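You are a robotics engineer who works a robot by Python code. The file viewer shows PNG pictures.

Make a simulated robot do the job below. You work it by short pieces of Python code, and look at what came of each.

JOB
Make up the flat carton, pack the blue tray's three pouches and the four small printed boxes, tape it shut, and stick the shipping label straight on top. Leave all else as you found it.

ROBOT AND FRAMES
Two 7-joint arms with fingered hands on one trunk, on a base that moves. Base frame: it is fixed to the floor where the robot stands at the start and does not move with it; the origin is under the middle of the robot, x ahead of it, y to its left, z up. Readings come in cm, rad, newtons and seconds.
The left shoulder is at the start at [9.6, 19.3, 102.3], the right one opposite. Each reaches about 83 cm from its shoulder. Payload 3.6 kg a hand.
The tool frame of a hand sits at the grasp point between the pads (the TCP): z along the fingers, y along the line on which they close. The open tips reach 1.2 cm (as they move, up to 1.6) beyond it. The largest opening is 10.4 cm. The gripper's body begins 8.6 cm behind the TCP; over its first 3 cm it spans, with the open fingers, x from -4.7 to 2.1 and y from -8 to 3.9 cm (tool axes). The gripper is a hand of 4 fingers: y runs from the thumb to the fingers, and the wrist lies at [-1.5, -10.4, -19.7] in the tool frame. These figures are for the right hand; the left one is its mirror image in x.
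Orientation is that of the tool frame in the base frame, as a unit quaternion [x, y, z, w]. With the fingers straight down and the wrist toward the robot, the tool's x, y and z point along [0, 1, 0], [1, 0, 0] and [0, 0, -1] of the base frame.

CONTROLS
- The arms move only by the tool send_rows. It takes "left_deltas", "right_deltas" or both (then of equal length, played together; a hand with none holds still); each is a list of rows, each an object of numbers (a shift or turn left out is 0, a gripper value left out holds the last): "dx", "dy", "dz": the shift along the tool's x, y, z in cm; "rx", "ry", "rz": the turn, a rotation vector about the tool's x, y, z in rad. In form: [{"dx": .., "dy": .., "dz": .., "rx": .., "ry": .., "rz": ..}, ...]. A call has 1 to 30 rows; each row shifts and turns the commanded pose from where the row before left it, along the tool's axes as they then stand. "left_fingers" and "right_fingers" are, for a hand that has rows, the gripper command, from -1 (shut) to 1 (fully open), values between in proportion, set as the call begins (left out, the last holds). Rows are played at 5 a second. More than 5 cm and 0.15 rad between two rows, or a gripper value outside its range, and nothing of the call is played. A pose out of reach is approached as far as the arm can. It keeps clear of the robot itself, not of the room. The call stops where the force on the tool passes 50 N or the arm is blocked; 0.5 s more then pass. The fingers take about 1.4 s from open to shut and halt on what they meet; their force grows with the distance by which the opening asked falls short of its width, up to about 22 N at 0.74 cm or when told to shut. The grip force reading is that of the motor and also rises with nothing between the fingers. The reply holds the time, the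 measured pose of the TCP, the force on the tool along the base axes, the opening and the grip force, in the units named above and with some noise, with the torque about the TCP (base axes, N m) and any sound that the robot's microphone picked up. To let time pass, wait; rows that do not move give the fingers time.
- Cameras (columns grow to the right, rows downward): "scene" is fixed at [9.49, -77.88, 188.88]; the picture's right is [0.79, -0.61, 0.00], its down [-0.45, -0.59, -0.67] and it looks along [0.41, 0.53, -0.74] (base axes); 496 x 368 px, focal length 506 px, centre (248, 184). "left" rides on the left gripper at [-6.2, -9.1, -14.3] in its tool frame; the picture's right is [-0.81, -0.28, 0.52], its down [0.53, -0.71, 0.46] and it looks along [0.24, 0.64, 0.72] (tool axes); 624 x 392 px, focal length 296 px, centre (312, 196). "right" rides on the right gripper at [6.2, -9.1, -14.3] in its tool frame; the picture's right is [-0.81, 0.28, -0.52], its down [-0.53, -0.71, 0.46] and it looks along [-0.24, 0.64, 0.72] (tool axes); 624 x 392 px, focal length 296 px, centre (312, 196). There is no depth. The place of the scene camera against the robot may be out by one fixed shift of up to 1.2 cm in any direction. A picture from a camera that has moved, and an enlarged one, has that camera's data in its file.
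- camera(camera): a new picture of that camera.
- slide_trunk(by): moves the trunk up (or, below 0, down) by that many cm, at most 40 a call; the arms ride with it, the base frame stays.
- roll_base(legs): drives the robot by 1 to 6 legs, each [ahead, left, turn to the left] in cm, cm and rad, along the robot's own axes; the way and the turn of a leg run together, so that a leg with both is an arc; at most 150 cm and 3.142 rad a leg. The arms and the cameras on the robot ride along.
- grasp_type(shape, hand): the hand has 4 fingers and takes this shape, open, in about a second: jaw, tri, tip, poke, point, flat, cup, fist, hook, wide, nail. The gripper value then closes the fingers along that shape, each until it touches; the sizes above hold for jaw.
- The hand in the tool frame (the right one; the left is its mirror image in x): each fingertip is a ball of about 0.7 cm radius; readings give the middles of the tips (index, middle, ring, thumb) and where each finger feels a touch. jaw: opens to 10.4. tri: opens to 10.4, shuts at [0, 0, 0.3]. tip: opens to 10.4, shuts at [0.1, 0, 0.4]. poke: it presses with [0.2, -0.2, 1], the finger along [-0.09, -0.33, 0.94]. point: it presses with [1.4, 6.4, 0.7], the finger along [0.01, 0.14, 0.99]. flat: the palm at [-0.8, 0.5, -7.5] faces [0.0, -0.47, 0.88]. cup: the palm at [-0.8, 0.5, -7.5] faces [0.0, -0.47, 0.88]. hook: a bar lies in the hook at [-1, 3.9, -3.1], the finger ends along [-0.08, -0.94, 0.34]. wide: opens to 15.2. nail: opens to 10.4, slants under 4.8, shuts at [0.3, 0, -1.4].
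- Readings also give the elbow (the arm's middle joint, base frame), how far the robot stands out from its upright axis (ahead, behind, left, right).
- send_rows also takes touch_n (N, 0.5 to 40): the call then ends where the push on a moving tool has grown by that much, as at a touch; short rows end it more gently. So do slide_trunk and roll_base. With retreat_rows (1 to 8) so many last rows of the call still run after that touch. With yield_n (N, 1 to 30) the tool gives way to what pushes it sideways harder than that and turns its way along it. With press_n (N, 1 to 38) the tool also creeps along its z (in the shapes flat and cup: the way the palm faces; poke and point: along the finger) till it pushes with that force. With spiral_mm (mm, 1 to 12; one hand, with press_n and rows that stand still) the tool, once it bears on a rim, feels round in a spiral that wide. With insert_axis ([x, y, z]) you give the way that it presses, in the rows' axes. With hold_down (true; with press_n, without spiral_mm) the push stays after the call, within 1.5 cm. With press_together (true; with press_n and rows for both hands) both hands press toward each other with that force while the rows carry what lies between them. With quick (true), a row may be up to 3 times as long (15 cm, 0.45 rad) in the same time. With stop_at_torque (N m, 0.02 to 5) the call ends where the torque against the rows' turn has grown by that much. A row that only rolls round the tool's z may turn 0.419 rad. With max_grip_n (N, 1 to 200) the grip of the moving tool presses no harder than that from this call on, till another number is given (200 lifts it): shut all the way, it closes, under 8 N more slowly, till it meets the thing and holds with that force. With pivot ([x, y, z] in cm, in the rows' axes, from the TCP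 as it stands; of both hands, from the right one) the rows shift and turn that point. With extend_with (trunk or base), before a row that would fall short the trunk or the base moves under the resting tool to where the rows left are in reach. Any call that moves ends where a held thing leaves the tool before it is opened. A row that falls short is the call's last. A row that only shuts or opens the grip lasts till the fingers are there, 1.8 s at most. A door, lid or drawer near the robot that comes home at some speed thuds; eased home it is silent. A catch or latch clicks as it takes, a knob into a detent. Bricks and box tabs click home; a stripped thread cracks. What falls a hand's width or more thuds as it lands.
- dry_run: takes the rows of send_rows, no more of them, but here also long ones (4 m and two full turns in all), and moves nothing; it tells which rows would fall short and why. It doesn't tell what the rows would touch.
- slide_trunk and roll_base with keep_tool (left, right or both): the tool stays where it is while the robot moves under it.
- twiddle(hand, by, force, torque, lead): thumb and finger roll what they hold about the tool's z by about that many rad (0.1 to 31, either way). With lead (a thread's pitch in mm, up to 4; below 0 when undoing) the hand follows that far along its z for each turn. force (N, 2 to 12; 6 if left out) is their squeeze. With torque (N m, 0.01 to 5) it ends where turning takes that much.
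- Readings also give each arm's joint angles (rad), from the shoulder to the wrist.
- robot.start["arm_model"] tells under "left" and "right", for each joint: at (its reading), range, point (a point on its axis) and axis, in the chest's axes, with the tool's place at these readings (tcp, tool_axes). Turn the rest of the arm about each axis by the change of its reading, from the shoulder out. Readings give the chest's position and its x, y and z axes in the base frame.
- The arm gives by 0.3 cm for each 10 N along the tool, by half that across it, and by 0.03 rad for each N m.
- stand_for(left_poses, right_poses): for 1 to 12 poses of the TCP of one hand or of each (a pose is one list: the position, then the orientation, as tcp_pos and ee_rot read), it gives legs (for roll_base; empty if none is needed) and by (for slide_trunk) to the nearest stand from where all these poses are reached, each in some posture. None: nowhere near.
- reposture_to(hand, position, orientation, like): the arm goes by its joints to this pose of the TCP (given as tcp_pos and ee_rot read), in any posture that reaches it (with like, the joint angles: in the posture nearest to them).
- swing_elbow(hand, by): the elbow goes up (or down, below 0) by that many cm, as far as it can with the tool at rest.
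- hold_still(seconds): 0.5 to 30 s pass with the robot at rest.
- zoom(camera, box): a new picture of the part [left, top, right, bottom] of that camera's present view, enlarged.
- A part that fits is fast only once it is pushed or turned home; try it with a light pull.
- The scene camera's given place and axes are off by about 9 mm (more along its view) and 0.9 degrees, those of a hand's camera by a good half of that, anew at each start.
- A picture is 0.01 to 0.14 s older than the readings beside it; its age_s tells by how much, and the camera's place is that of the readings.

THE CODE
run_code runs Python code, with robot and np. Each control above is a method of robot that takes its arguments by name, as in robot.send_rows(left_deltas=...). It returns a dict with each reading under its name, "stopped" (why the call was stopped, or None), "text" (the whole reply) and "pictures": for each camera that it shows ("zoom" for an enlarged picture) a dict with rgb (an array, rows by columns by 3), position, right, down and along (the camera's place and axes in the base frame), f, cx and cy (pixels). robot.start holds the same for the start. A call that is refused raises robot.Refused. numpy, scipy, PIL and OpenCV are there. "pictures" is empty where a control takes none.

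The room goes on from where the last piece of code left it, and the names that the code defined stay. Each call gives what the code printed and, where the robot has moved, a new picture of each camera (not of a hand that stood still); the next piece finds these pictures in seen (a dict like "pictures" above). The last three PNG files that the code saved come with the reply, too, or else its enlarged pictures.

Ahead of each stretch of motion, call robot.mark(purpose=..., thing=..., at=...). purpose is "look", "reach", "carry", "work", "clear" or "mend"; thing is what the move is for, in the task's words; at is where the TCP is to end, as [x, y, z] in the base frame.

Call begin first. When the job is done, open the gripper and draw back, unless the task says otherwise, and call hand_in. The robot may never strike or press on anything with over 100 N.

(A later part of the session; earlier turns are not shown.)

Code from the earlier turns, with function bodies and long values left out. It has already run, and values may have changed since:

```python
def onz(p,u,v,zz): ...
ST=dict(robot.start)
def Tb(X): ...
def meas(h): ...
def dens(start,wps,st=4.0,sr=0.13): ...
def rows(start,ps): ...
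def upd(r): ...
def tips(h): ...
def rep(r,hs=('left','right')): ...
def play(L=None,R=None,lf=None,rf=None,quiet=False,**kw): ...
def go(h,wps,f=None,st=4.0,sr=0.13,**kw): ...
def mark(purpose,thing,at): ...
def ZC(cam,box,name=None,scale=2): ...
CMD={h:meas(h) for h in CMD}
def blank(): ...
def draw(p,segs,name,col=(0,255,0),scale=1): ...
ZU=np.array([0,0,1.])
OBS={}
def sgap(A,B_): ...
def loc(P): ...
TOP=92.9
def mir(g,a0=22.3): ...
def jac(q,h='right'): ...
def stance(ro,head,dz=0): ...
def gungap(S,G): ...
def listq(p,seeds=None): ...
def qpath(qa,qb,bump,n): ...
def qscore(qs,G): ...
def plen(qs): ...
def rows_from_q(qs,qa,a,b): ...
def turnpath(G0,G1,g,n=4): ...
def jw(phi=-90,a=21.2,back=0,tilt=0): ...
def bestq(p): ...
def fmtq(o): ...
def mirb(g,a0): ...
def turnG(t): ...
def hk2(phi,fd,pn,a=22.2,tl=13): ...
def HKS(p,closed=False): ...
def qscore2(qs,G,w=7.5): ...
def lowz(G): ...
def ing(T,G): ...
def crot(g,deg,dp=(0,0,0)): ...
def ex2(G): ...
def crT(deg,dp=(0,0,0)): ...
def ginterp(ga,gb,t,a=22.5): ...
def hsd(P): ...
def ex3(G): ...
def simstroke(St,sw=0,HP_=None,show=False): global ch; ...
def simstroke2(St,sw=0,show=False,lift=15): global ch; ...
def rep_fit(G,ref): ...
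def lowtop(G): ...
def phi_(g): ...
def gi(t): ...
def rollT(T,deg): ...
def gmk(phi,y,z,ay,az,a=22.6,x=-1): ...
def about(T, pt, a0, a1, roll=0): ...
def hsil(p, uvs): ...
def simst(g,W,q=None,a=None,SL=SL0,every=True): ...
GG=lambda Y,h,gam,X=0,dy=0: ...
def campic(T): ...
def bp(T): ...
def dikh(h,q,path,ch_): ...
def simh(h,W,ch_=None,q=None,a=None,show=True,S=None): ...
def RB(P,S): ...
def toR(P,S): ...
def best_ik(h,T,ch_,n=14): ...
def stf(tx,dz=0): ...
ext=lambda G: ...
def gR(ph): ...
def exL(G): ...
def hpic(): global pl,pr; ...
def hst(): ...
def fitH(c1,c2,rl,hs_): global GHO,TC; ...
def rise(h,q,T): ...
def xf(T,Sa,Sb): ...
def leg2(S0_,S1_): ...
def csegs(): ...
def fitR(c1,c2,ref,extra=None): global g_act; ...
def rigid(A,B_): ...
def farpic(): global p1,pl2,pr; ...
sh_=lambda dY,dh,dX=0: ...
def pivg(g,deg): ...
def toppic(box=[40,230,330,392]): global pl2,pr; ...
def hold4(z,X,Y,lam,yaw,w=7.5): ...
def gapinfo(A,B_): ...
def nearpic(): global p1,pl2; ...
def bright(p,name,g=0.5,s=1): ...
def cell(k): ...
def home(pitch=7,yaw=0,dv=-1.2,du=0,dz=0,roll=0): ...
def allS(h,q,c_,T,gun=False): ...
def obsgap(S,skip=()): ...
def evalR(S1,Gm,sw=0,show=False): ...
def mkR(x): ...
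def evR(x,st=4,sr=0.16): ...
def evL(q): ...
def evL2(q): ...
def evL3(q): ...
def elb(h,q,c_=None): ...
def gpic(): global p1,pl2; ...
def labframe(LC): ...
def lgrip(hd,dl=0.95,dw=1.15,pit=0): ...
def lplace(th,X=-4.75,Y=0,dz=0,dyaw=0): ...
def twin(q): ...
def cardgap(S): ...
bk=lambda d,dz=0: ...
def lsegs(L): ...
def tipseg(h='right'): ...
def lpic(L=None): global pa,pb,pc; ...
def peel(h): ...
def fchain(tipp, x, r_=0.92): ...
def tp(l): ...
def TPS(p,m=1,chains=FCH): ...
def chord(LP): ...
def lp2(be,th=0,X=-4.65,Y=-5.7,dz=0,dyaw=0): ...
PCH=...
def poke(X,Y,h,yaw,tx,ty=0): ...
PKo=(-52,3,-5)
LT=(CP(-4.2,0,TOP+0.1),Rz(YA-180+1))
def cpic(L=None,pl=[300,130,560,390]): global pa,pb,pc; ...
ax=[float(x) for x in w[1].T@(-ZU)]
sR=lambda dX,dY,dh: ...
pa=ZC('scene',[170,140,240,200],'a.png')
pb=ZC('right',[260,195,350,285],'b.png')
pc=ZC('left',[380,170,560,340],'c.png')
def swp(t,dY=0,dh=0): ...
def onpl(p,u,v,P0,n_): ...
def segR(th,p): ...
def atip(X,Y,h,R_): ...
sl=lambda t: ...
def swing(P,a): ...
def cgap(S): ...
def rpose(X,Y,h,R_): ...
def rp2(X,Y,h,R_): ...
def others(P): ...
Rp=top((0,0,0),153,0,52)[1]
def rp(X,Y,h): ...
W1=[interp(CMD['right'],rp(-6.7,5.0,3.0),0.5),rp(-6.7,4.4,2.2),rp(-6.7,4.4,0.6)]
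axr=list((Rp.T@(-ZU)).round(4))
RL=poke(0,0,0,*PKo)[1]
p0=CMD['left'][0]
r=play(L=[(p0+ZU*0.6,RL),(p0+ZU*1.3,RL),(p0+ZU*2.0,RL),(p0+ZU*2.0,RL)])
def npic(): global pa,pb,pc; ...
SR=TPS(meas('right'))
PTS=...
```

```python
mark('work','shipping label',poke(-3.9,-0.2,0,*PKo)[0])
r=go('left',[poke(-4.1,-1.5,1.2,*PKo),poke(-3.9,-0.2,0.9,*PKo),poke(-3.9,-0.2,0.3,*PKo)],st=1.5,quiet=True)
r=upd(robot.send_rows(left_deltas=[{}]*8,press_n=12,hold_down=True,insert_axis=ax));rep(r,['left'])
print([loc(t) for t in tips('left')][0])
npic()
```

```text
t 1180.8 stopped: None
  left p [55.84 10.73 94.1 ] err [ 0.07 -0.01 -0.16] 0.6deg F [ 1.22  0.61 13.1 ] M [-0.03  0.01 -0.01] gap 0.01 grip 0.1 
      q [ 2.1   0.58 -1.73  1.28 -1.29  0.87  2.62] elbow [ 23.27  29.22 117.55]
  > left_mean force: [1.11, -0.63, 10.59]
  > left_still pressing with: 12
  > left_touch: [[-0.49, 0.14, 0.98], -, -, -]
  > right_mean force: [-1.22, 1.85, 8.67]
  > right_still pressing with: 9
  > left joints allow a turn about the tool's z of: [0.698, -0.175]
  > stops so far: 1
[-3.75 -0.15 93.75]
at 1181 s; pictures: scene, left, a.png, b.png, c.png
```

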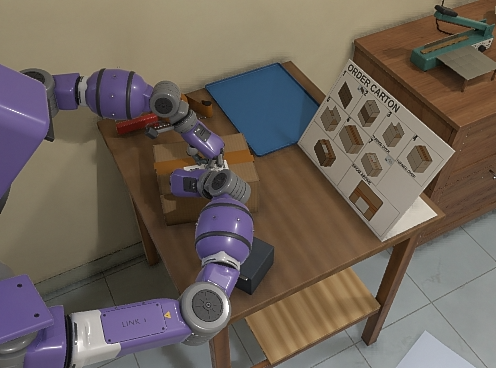

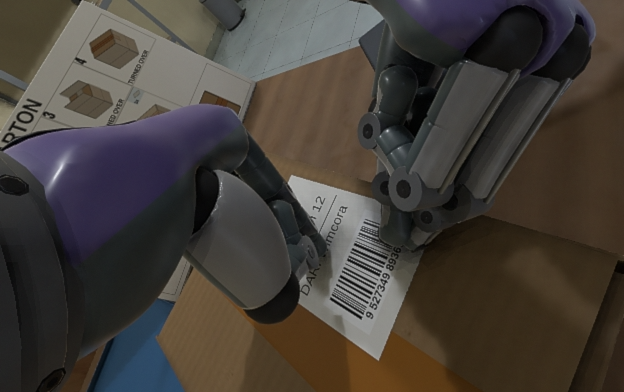

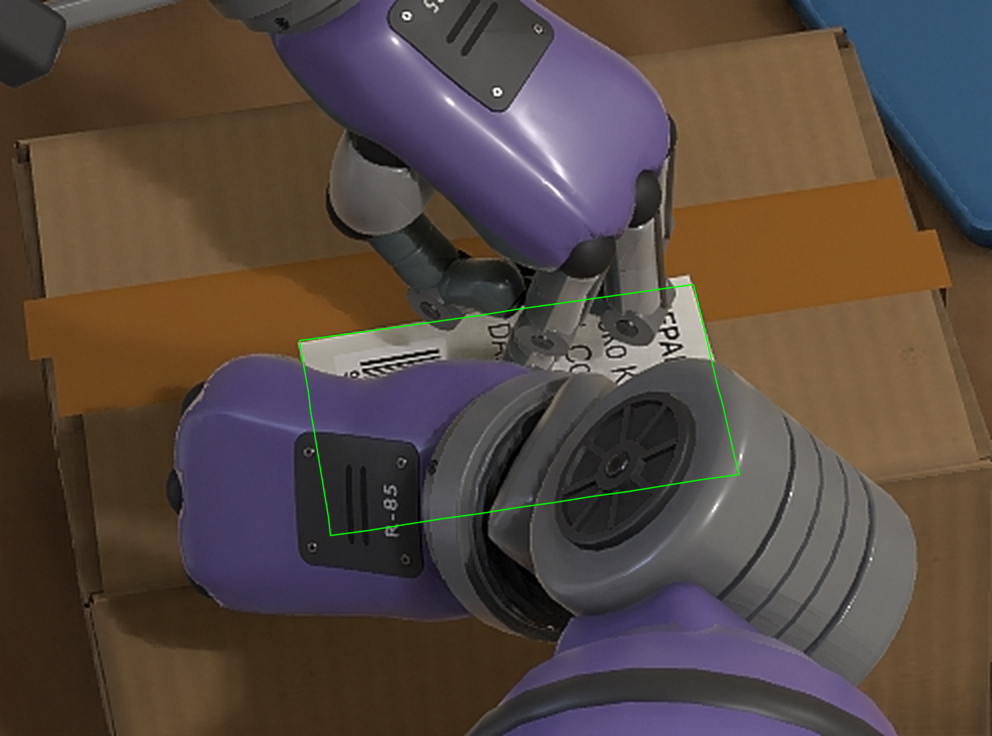

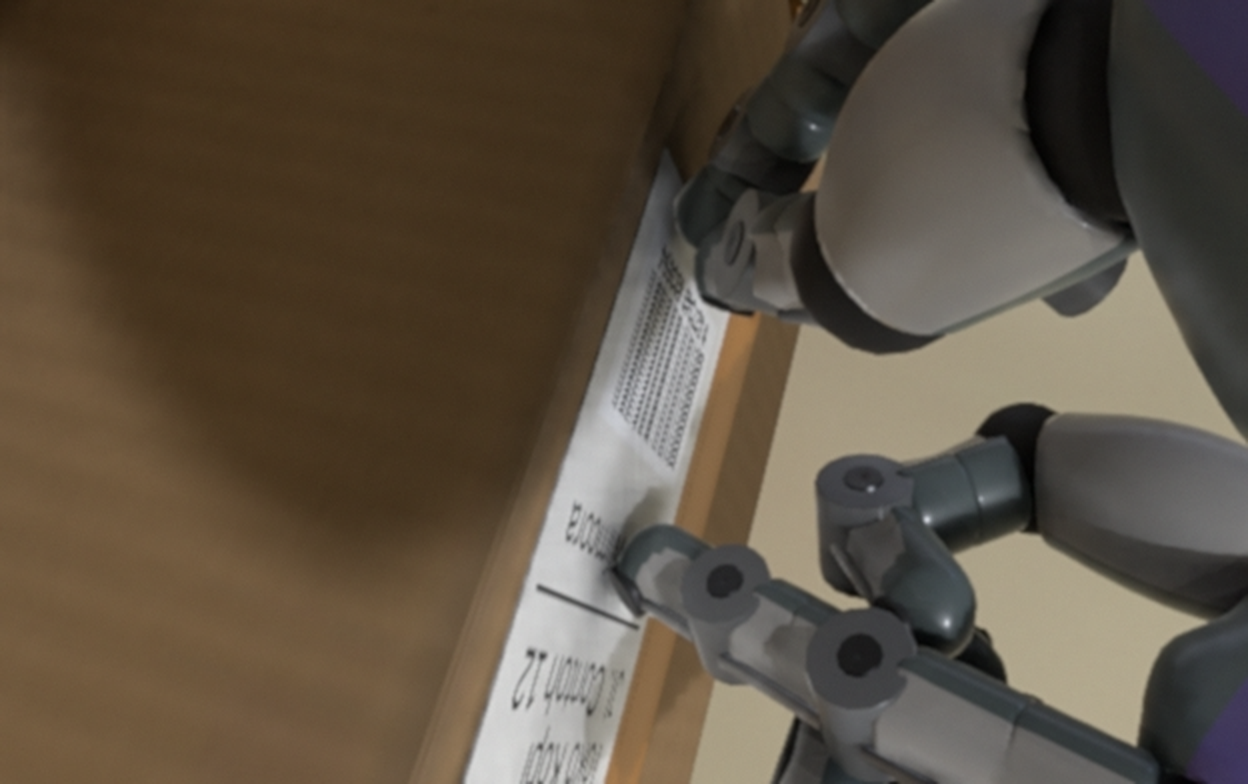

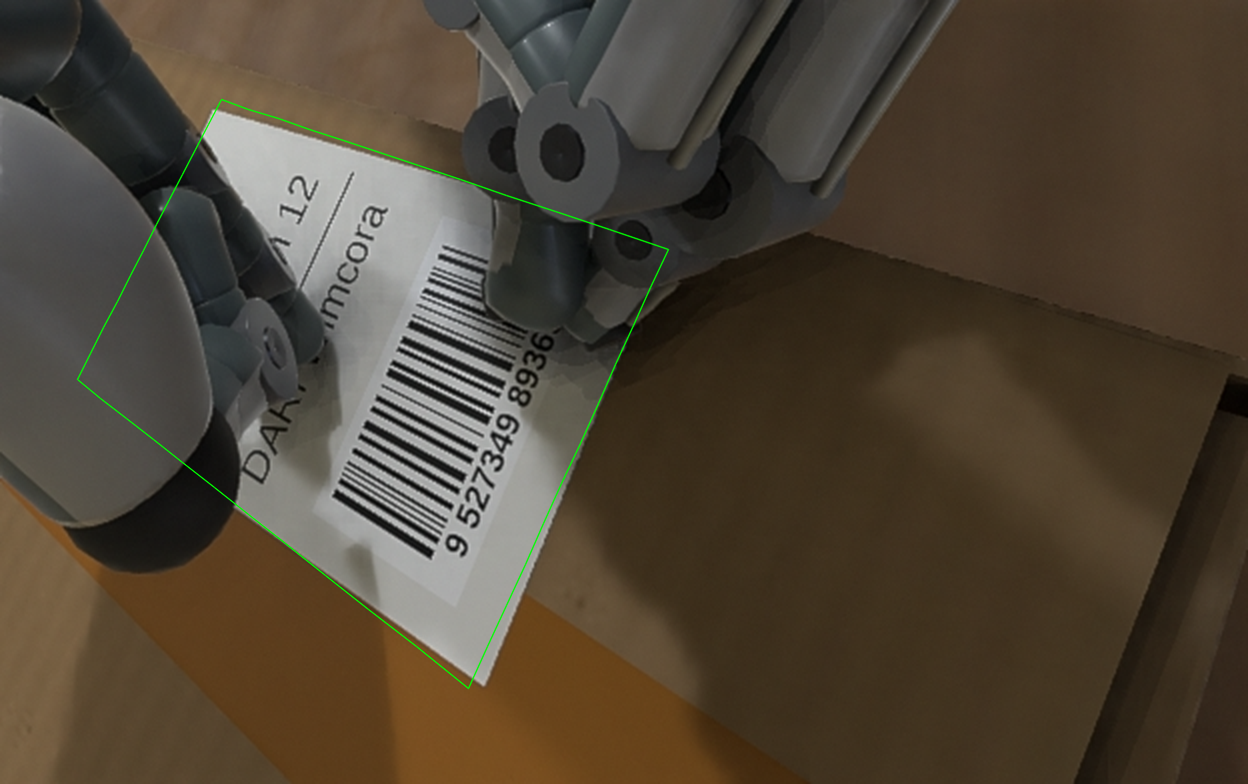

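```python
def wipe(pts,n=7,step=0.7,**kw):
    ps=dens(poke(*pts[0],0,*PKo),[poke(X,Y,0,*PKo) for X,Y in pts[1:]],step,0.1)
    rw=rows(poke(*pts[0],0,*PKo),ps)
    for i in range(0,len(rw),30):
        r=upd(robot.send_rows(left_deltas=rw[i:i+30],press_n=n,hold_down=True,insert_axis=ax,**kw))
        if r['stopped']:break
    rep(r,['left']);print([loc(t) for t in tips('left')][0],'R',[loc(t) for t in tips('right')][0],Tb(ST['right_force']));return r
mark('work','shipping label',poke(-1,-5,0,*PKo)[0])
r=wipe([(-3.9,-0.2),(-1.1,-5.0)],7)
npic()
```

```text
t 1183.1 stopped: None
  left p [61.02 11.96 94.21] err [ 5.25  1.22 -0.05] 0.3deg F [-3.15 -1.75  7.5 ] M [-0.04  0.07 -0.02] gap 0.01 grip 0.1 
      q [ 2.05  0.39 -1.65  0.84 -1.18  0.99  2.36] elbow [ 26.44  23.97 116.34]
  > left_still pressing with: 7
  > left_touch: [[-0.43, 0.41, 1.07], -, -, -]
  > right_still pressing with: 9
  > left joints allow a turn about the tool's z of: [0.175, -0.349]
  > stops so far: 1
[-1.12 -5.01 93.9 ] R [-6.68  4.9  93.85] [-0.73  2.51  9.8 ]
at 1183 s; pictures: scene, left, a.png, b.png, c.png
```

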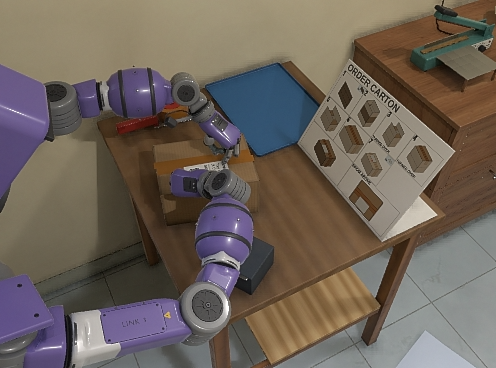

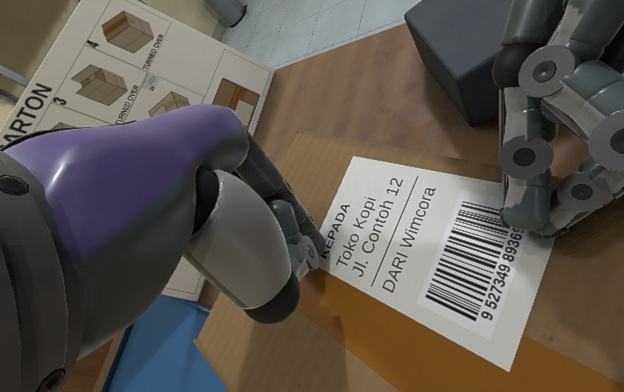

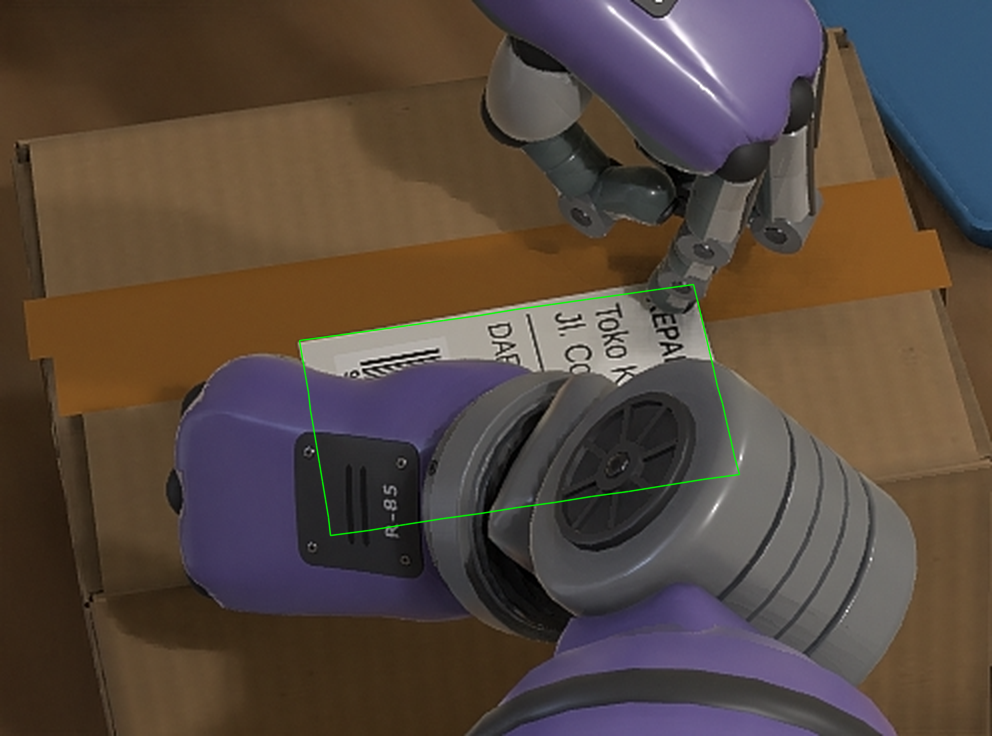

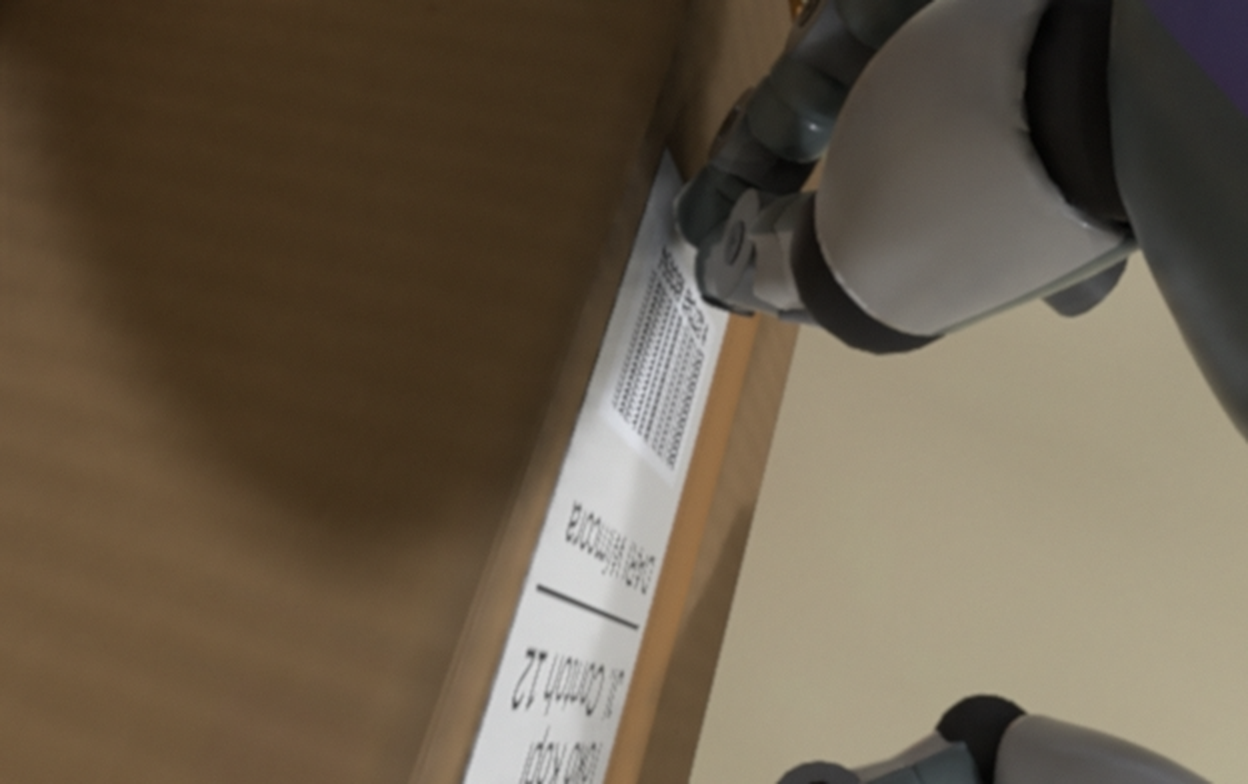

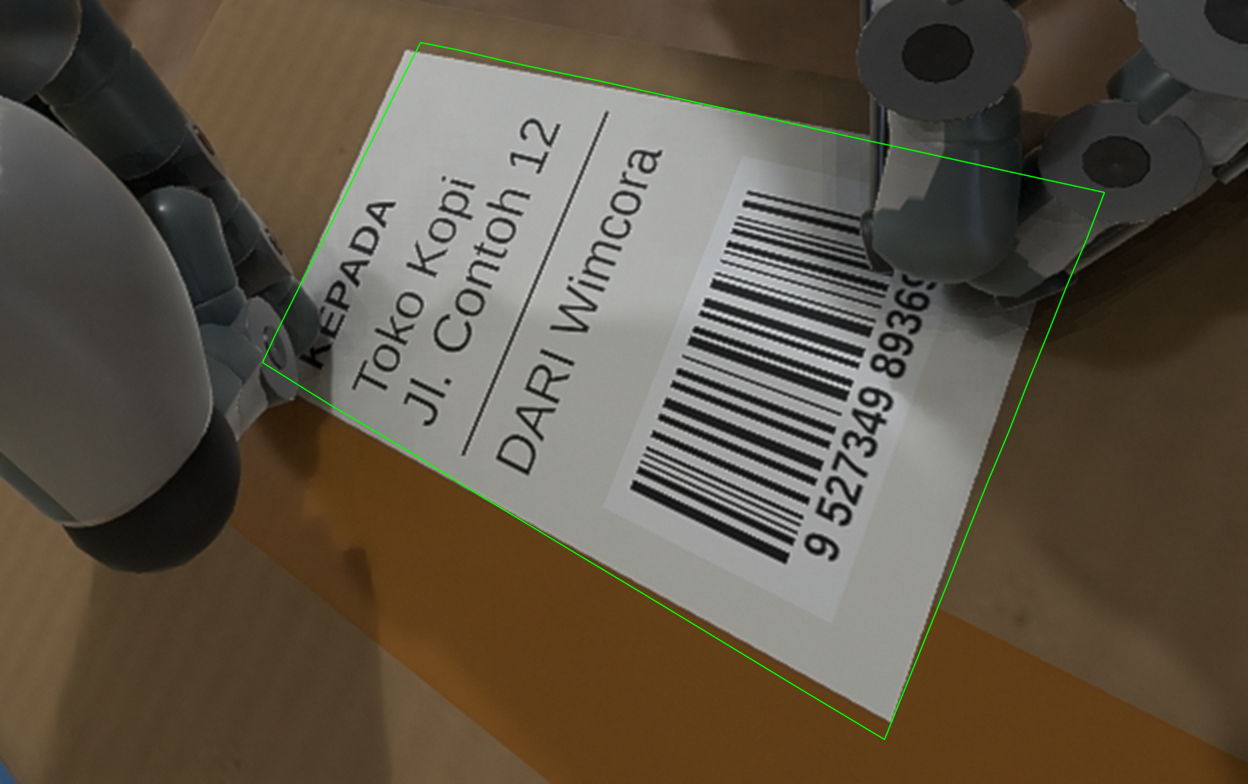

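```python
mark('work','shipping label',poke(-6.8,-5.2,0,*PKo)[0])
r=wipe([(-1.1,-5.0),(-2.1,-5.05)],7,step=0.5)
npic()
```

```text
t 1184.2 stopped: None
  left p [60.94 11.35 94.14] err [ 5.17  0.61 -0.12] 0.2deg F [1.47 2.68 6.4 ] M [0.01 0.   0.  ] gap 0.01 grip 0.1 
      q [ 2.06  0.39 -1.66  0.87 -1.2   0.98  2.4 ] elbow [ 26.69  23.98 116.45]
  > left_still pressing with: 7
  > left_touch: [[-0.45, 0.3, 1.11], -, -, -]
  > right_still pressing with: 9
  > left joints allow a turn about the tool's z of: [0.175, -0.349]
  > stops so far: 1
[-1.74 -4.99 93.85] R [-6.68  4.9  93.85] [-1.96  1.39  8.9 ]
at 1184 s; pictures: scene, left, a.png, b.png, c.png
```

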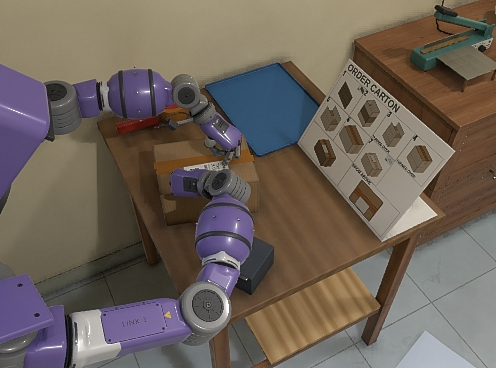

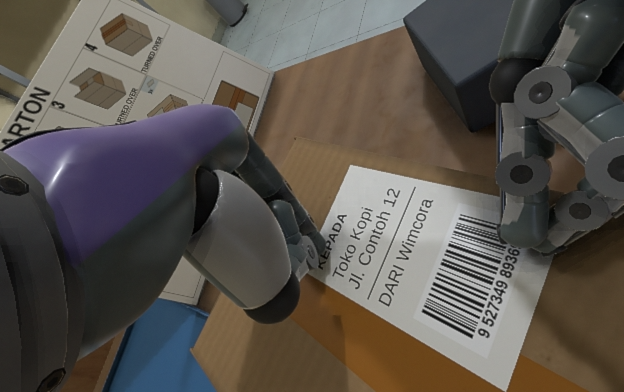

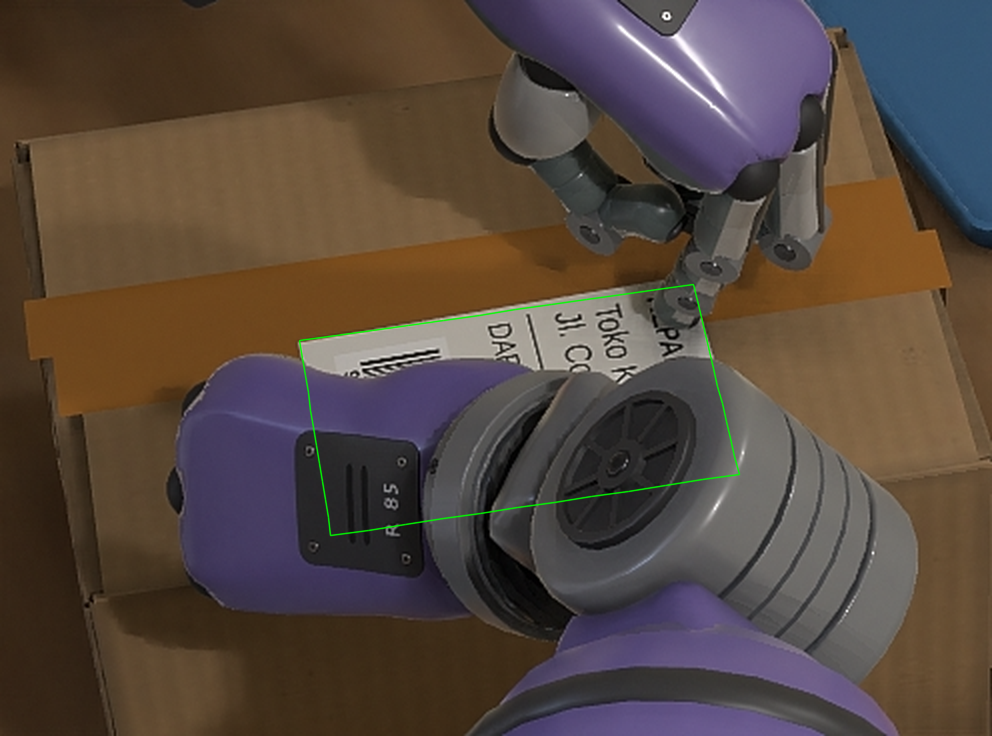

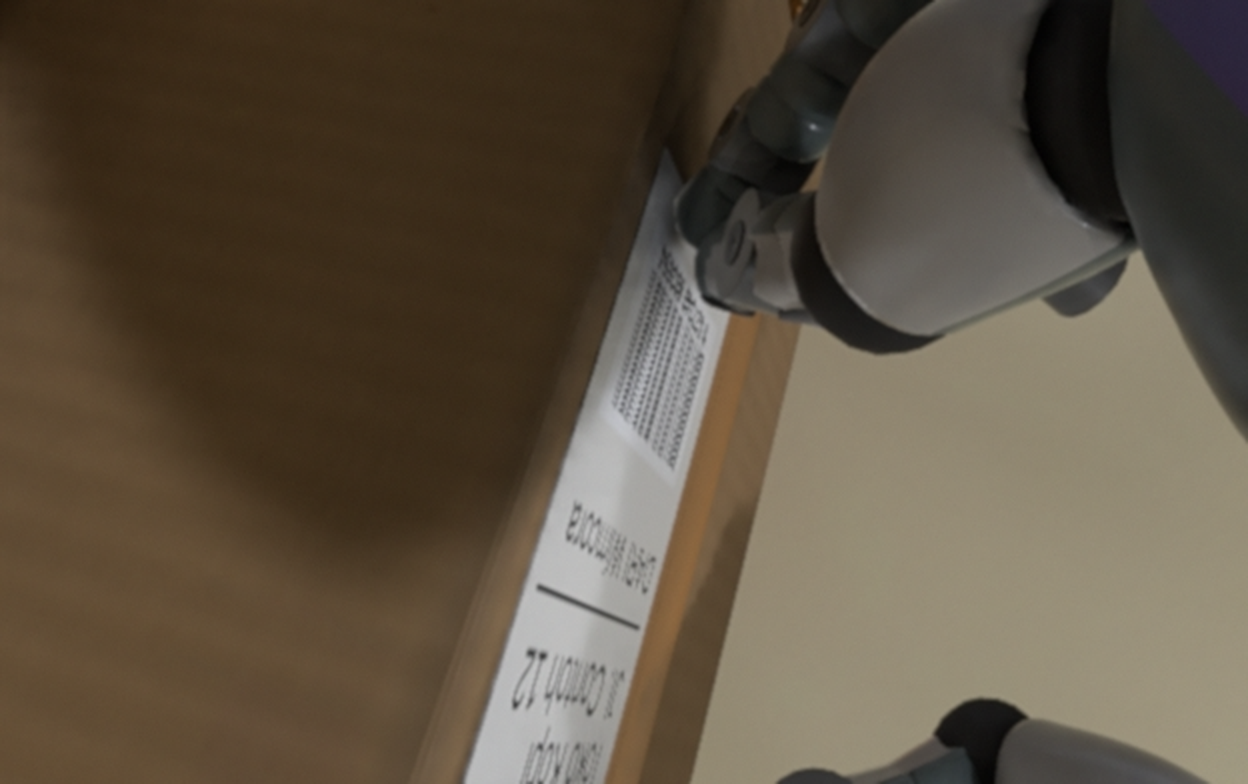

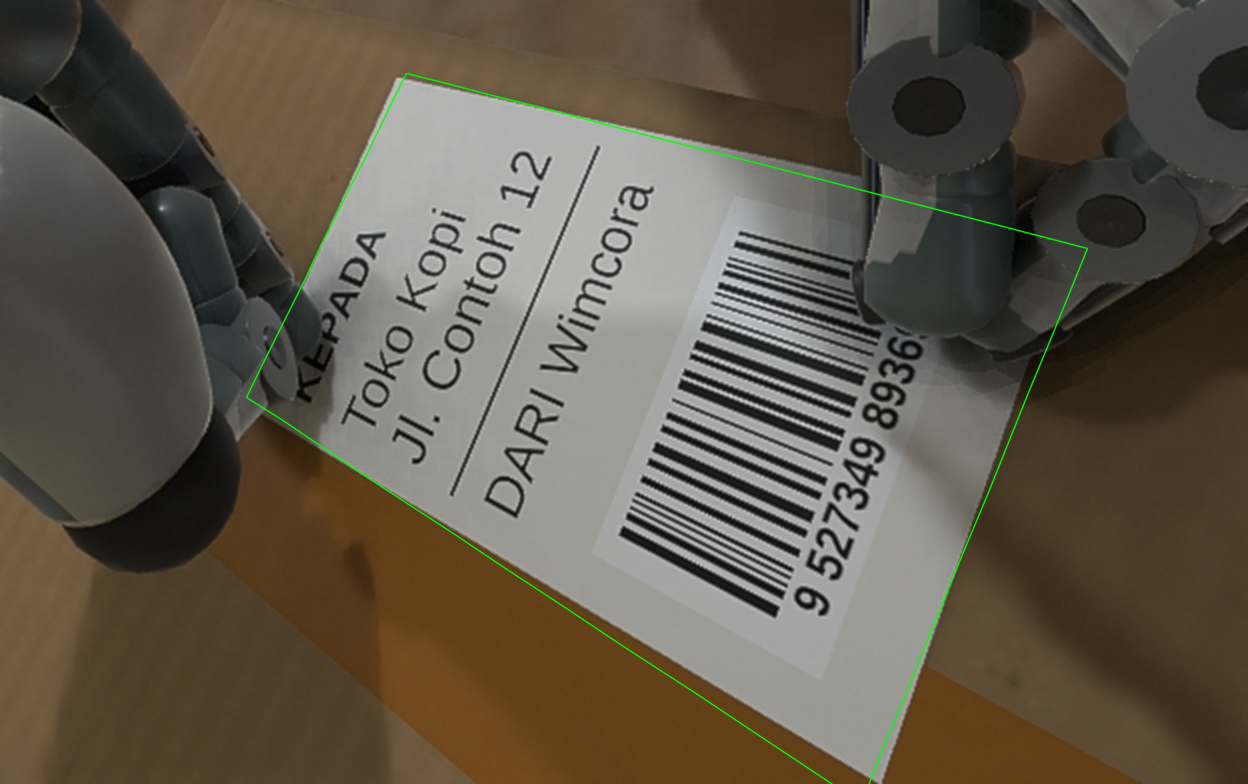

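```python
mark('work','shipping label',poke(-1.1,4.9,0,*PKo)[0])
r=wipe([(-2.1,-5.05),(-7.0,-5.2),(-7.1,-2.1),(-0.8,-1.9),(-0.9,1.8),(-4.2,1.6),(-3.3,4.7),(-1.1,4.9)],10,step=1.0)
npic()
```

```text
t 1191.4 stopped: None
  left p [51.59 15.05 93.57] err [-4.18  4.31 -0.69] 0.3deg F [-0.62 -1.73  6.6 ] M [-0.    0.08  0.05] gap 0.01 grip 0.0 
      q [ 2.1   0.77 -1.72  1.46 -1.32  0.88  2.62] elbow [ 19.61  33.46 117.35]
  > left_still pressing with: 10
  > left_touch: [[-0.7, -0.92, 0.66], -, -, -]
  > right_still pressing with: 9
  > left joints allow a turn about the tool's z of: [1.222, -0.175]
  > stops so far: 1
[-0.67  6.07 93.66] R [-6.69  4.88 93.86] [-1.8   2.23  7.7 ]
at 1191 s; pictures: scene, left, a.png, b.png, c.png
```

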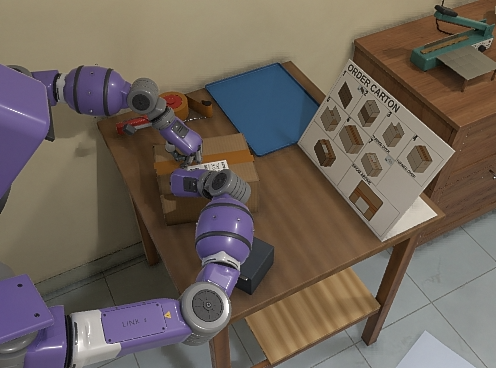

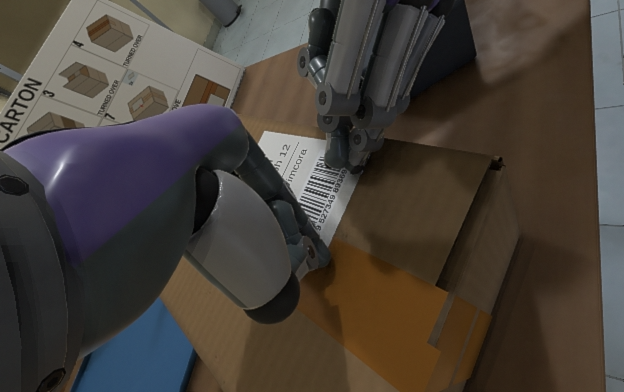

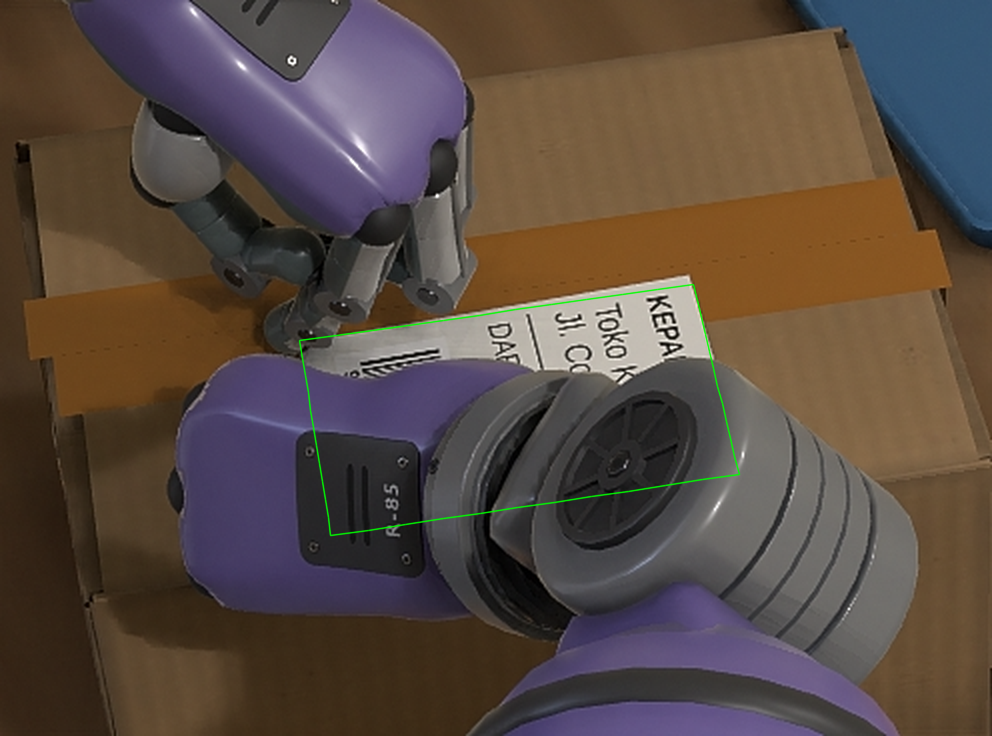

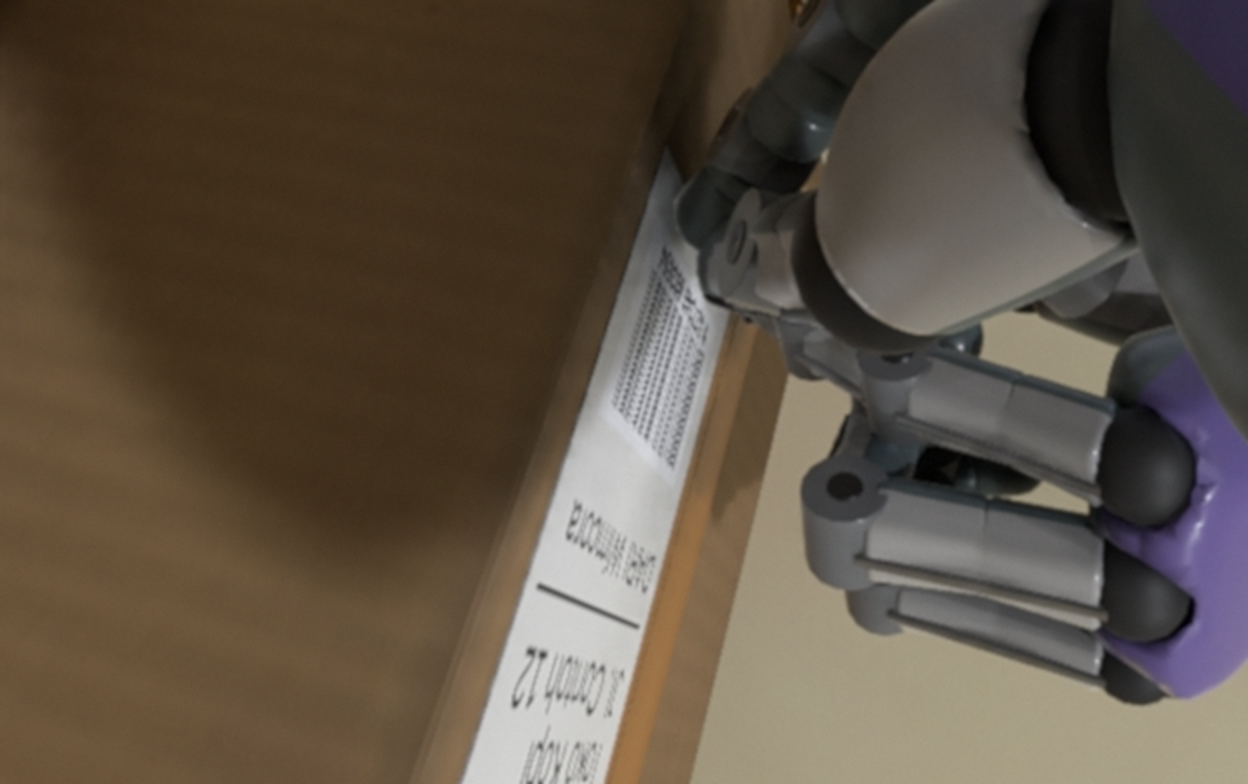

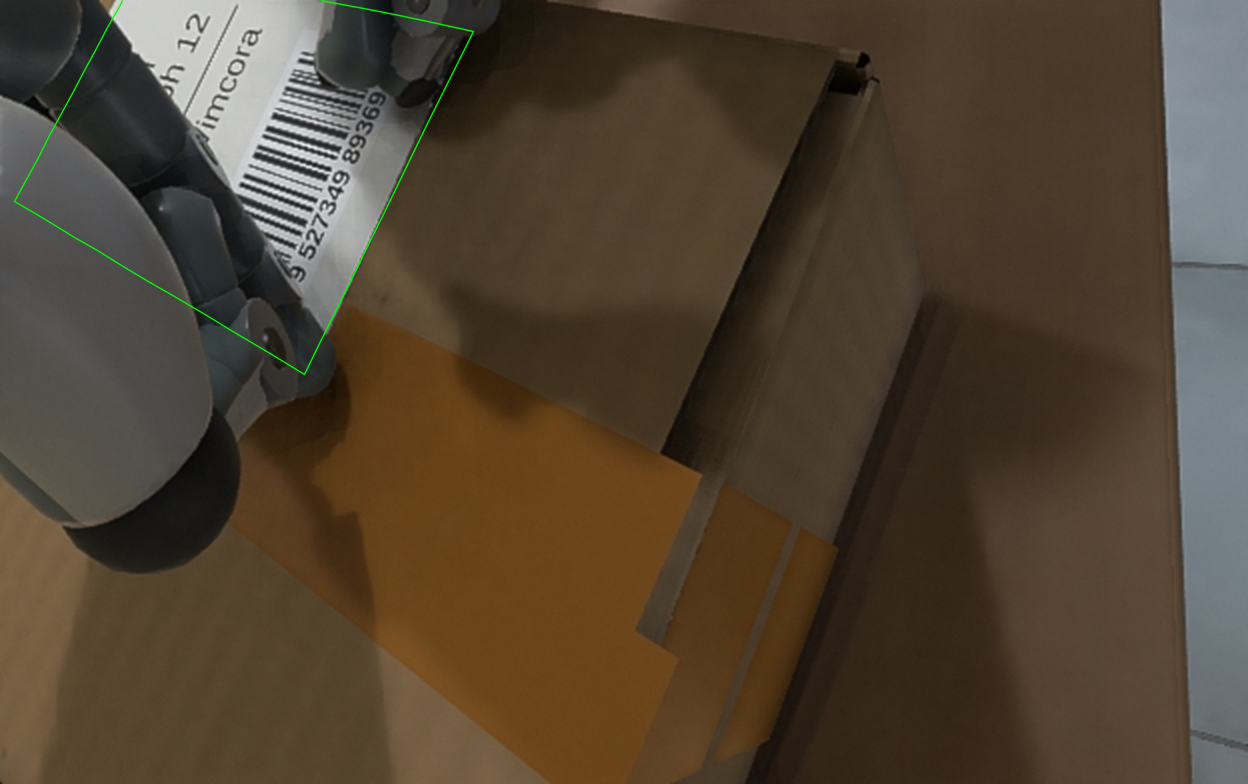

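```python
WL=[poke(-0.5,5.6,2.5,*PKo),poke(2,7,8,*PKo),poke(7,10,15,-45,3,-5)]
a=(meas('left')[0],RL)
simh('left',WL,a=a)
for p in dens(a,WL,2,0.1):print(loc(p[0]),sgap(SR,TPS(p,-1,PCH)),cgap(TPS(p,-1,PCH)))
print(OBS.keys());blank()
```

```text
left [51. 16. 96.] [ 2.1  0.8 -1.7  1.5 -1.3  0.9  2.6] e0.0 m0.39 (17.5, 'carton') elb [ 19.  34. 118.]
   left [ 51.  19. 102.] [ 2.2  0.8 -1.7  1.4 -1.2  1.1  2.6] e0.0 m0.40 (20.1, 'carton') elb [ 17.  35. 120.]
   left [ 49.  24. 109.] [ 2.4  0.9 -1.6  1.4 -1.2  1.2  2.6] e0.0 m0.41 (20.4, 'wall') elb [ 15.  36. 123.]
[-0.6   5.23 95.02] 3.8 1.02
[-0.3   5.48 96.46] 4.2 2.47
[ 0.32  5.83 97.84] 4.9 3.85
[ 0.95  6.18 99.21] 5.8 5.22
[  1.57   6.53 100.59] 6.9 6.6
[  2.2    6.88 101.96] 8.0 7.97
[  3.2    7.49 103.36] 9.5 9.37
[  4.2    8.09 104.76] 11.1 10.77
[  5.2    8.7  106.16] 12.7 12.17
[  6.21   9.3  107.56] 14.4 13.57
[  7.21   9.91 108.96] 16.1 14.97
dict_keys(['table', 'wall', 'printer', 'label', 'carton', 'tray', 'gun'])
at 1191 s; pictures: x.png
```

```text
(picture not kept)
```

```python
CMD['left']=a
mark('clear','shipping label',WL[-1][0])
r=go('left',WL,st=3.0)
CMD['left']=(meas('left')[0],WL[-1][1])
pts=[(-6.7,4.4),(-4.4,4.3),(-4.7,2.8),(-6.9,1.6),(-7.0,-0.6)]
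ps=dens(rp(*pts[0],0),[rp(X,Y,0) for X,Y in pts[1:]],0.9,0.1)
mark('work','shipping label',ps[-1][0])
r=upd(robot.send_rows(right_deltas=rows(rp(*pts[0],0),ps),press_n=8,hold_down=True,insert_axis=axr));rep(r,['right'])
print([loc(t) for t in tips('right')][0])
pa=ZC('scene',[140,120,270,220],'a.png');draw(pa,lsegs(LT),'a.png');pb=ZC('right',[180,190,380,392],'b.png');pc=ZC('left',[220,90,560,392],'c.png');draw(pc,lsegs(LT),'c.png')
```

```text
t 1193.5 stopped: None
  left p [ 49.38  24.52 108.55] err [-0.02  0.25 -0.41] 0.3deg F [-0.1  -0.62  0.2 ] M [-0.02  0.04 -0.03] gap 0.01 grip 0.0 
      q [ 2.33  0.92 -1.6   1.38 -1.22  1.22  2.59] elbow [ 14.84  36.08 122.35]
  > right_still pressing with: 9
  > left joints allow a turn about the tool's z of: [1.047, -0.175]
  > stops so far: 1
t 1196.3 stopped: None
  right p [54.71  7.32 94.11] err [ 4.6  -1.96 -0.32] 0.5deg F [-1.13  0.11  6.8 ] M [0.07 0.06 0.02] gap 0.02 grip 12.0 
      q [ 1.7   0.3  -1.16  1.01 -1.04  1.16  0.75] elbow [ 35.91 -29.53 107.05]
  > right_still pressing with: 8
  > right_touch: [[0.17, 0.59, 0.92], -, -, -]
  > right joints allow a turn about the tool's z of: [5.236, -3.316]
  > stops so far: 1
[-7.02  0.04 93.65]
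at 1199 s; pictures: scene, right, left, a.png, b.png, c.png
```

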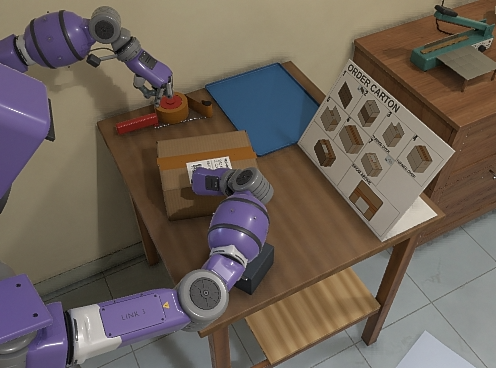

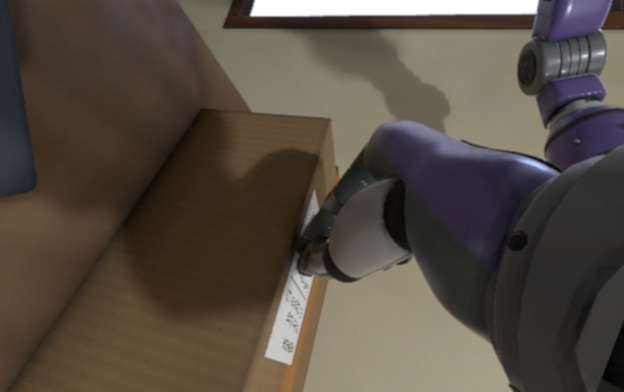

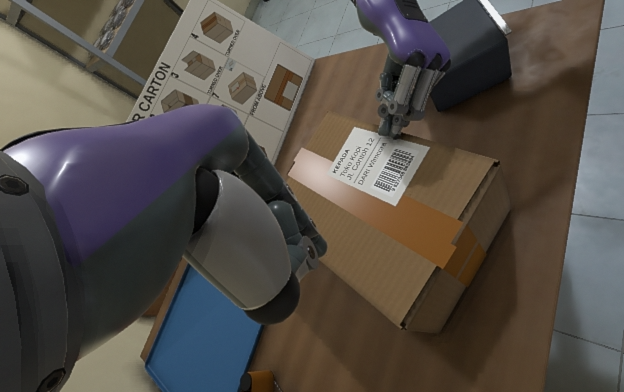

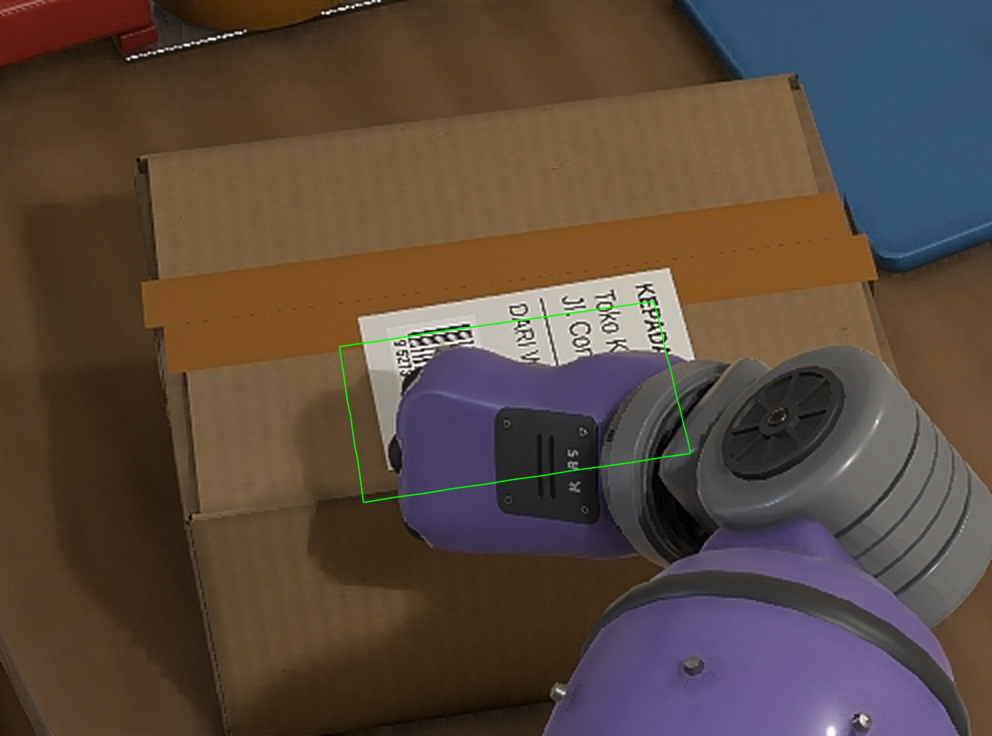

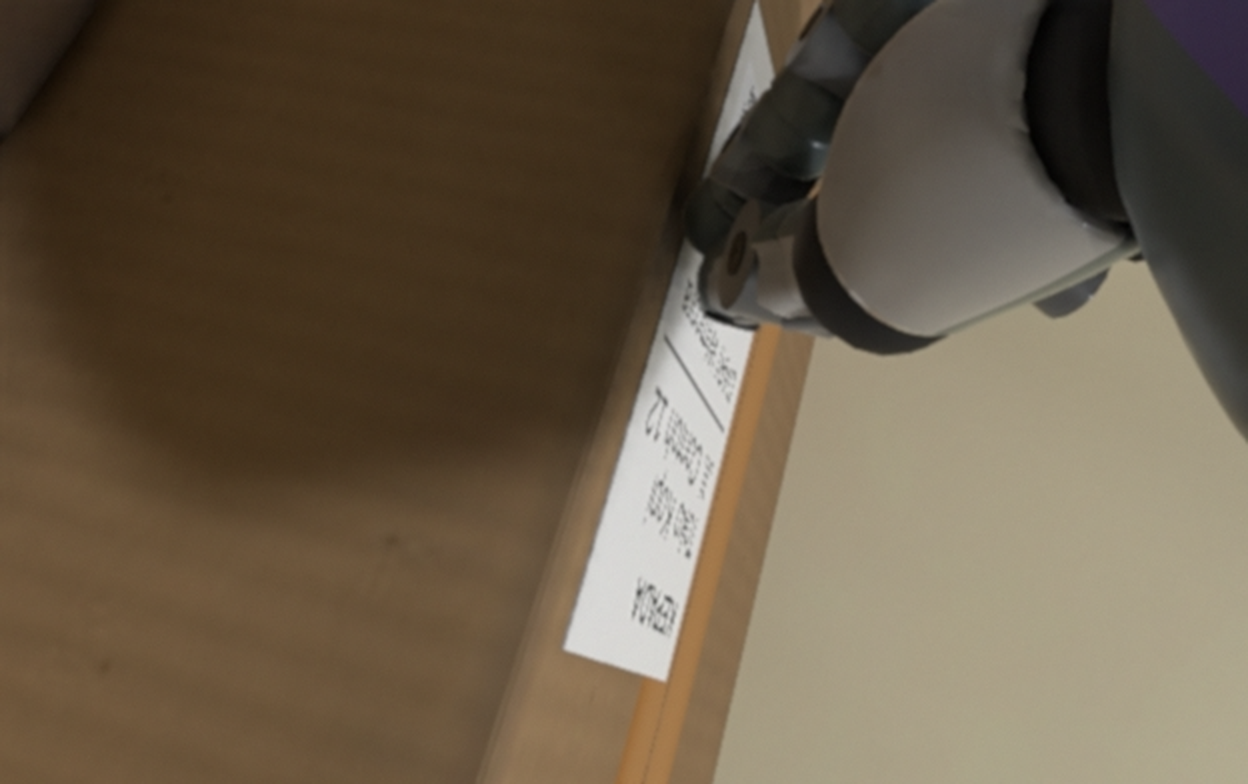

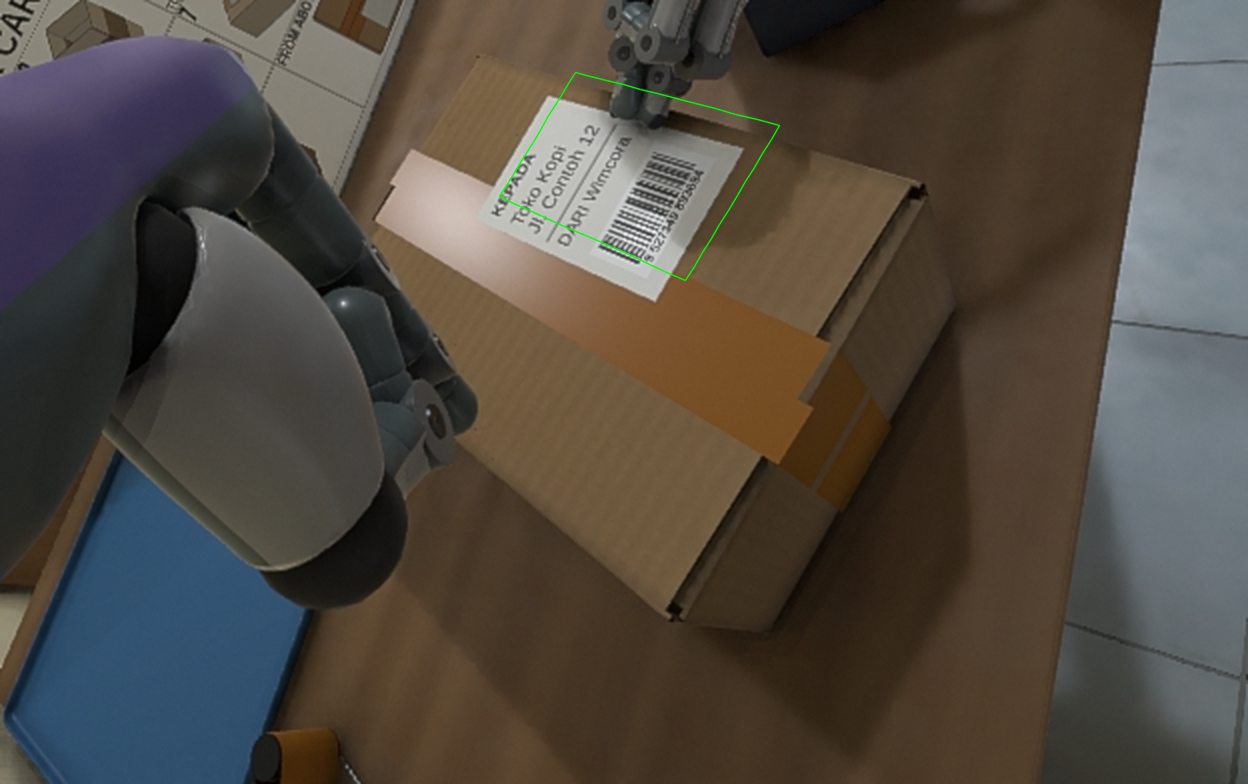

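```python
aR=(meas('right')[0],Rp)
WR=[(aR[0]+ZU*3,Rp),(aR[0]+np.array([-2,-3,9.]),Rp),(aR[0]+np.array([-7,-10,17.]),Rp)]
simh('right',WR,a=aR)
SL2=TPS(meas('left'),-1,PCH)
for p in dens(aR,WR,3,0.1):print(loc(p[0]),sgap(SL2,TPS(p)),obsgap(TPS(p),('label',)))
blank()
```

```text
right [55.  7. 97.] [ 1.7  0.3 -1.2  1.  -1.   1.2  0.8] e0.0 m0.71 (14.4, 'label') elb [ 36. -30. 108.]
   right [ 53.   4. 103.] [ 1.8  0.5 -1.1  1.3 -1.   1.2  1. ] e0.0 m0.75 (16.3, 'label') elb [ 36. -34. 111.]
   right [ 48.  -3. 111.] [ 1.9  0.7 -1.1  1.6 -0.9  1.2  1.2] e0.0 m0.79 (20.8, 'label') elb [ 34. -42. 114.]
[-7.29 -0.36 97.11] 16.0 (2.9, 'carton')
[-8.45 -0.03 99.11] 15.9 (4.9, 'carton')
[ -9.61   0.3  101.11] 15.9 (6.9, 'carton')
[-10.76   0.62 103.11] 16.1 (9.0, 'carton')
[-12.81   1.27 105.11] 17.1 (11.4, 'carton')
[-14.86   1.92 107.11] 18.5 (13.9, 'carton')
[-16.91   2.58 109.11] 20.2 (16.6, 'carton')
[-18.96   3.23 111.11] 22.1 (19.3, 'carton')
at 1199 s; pictures: x.png
```

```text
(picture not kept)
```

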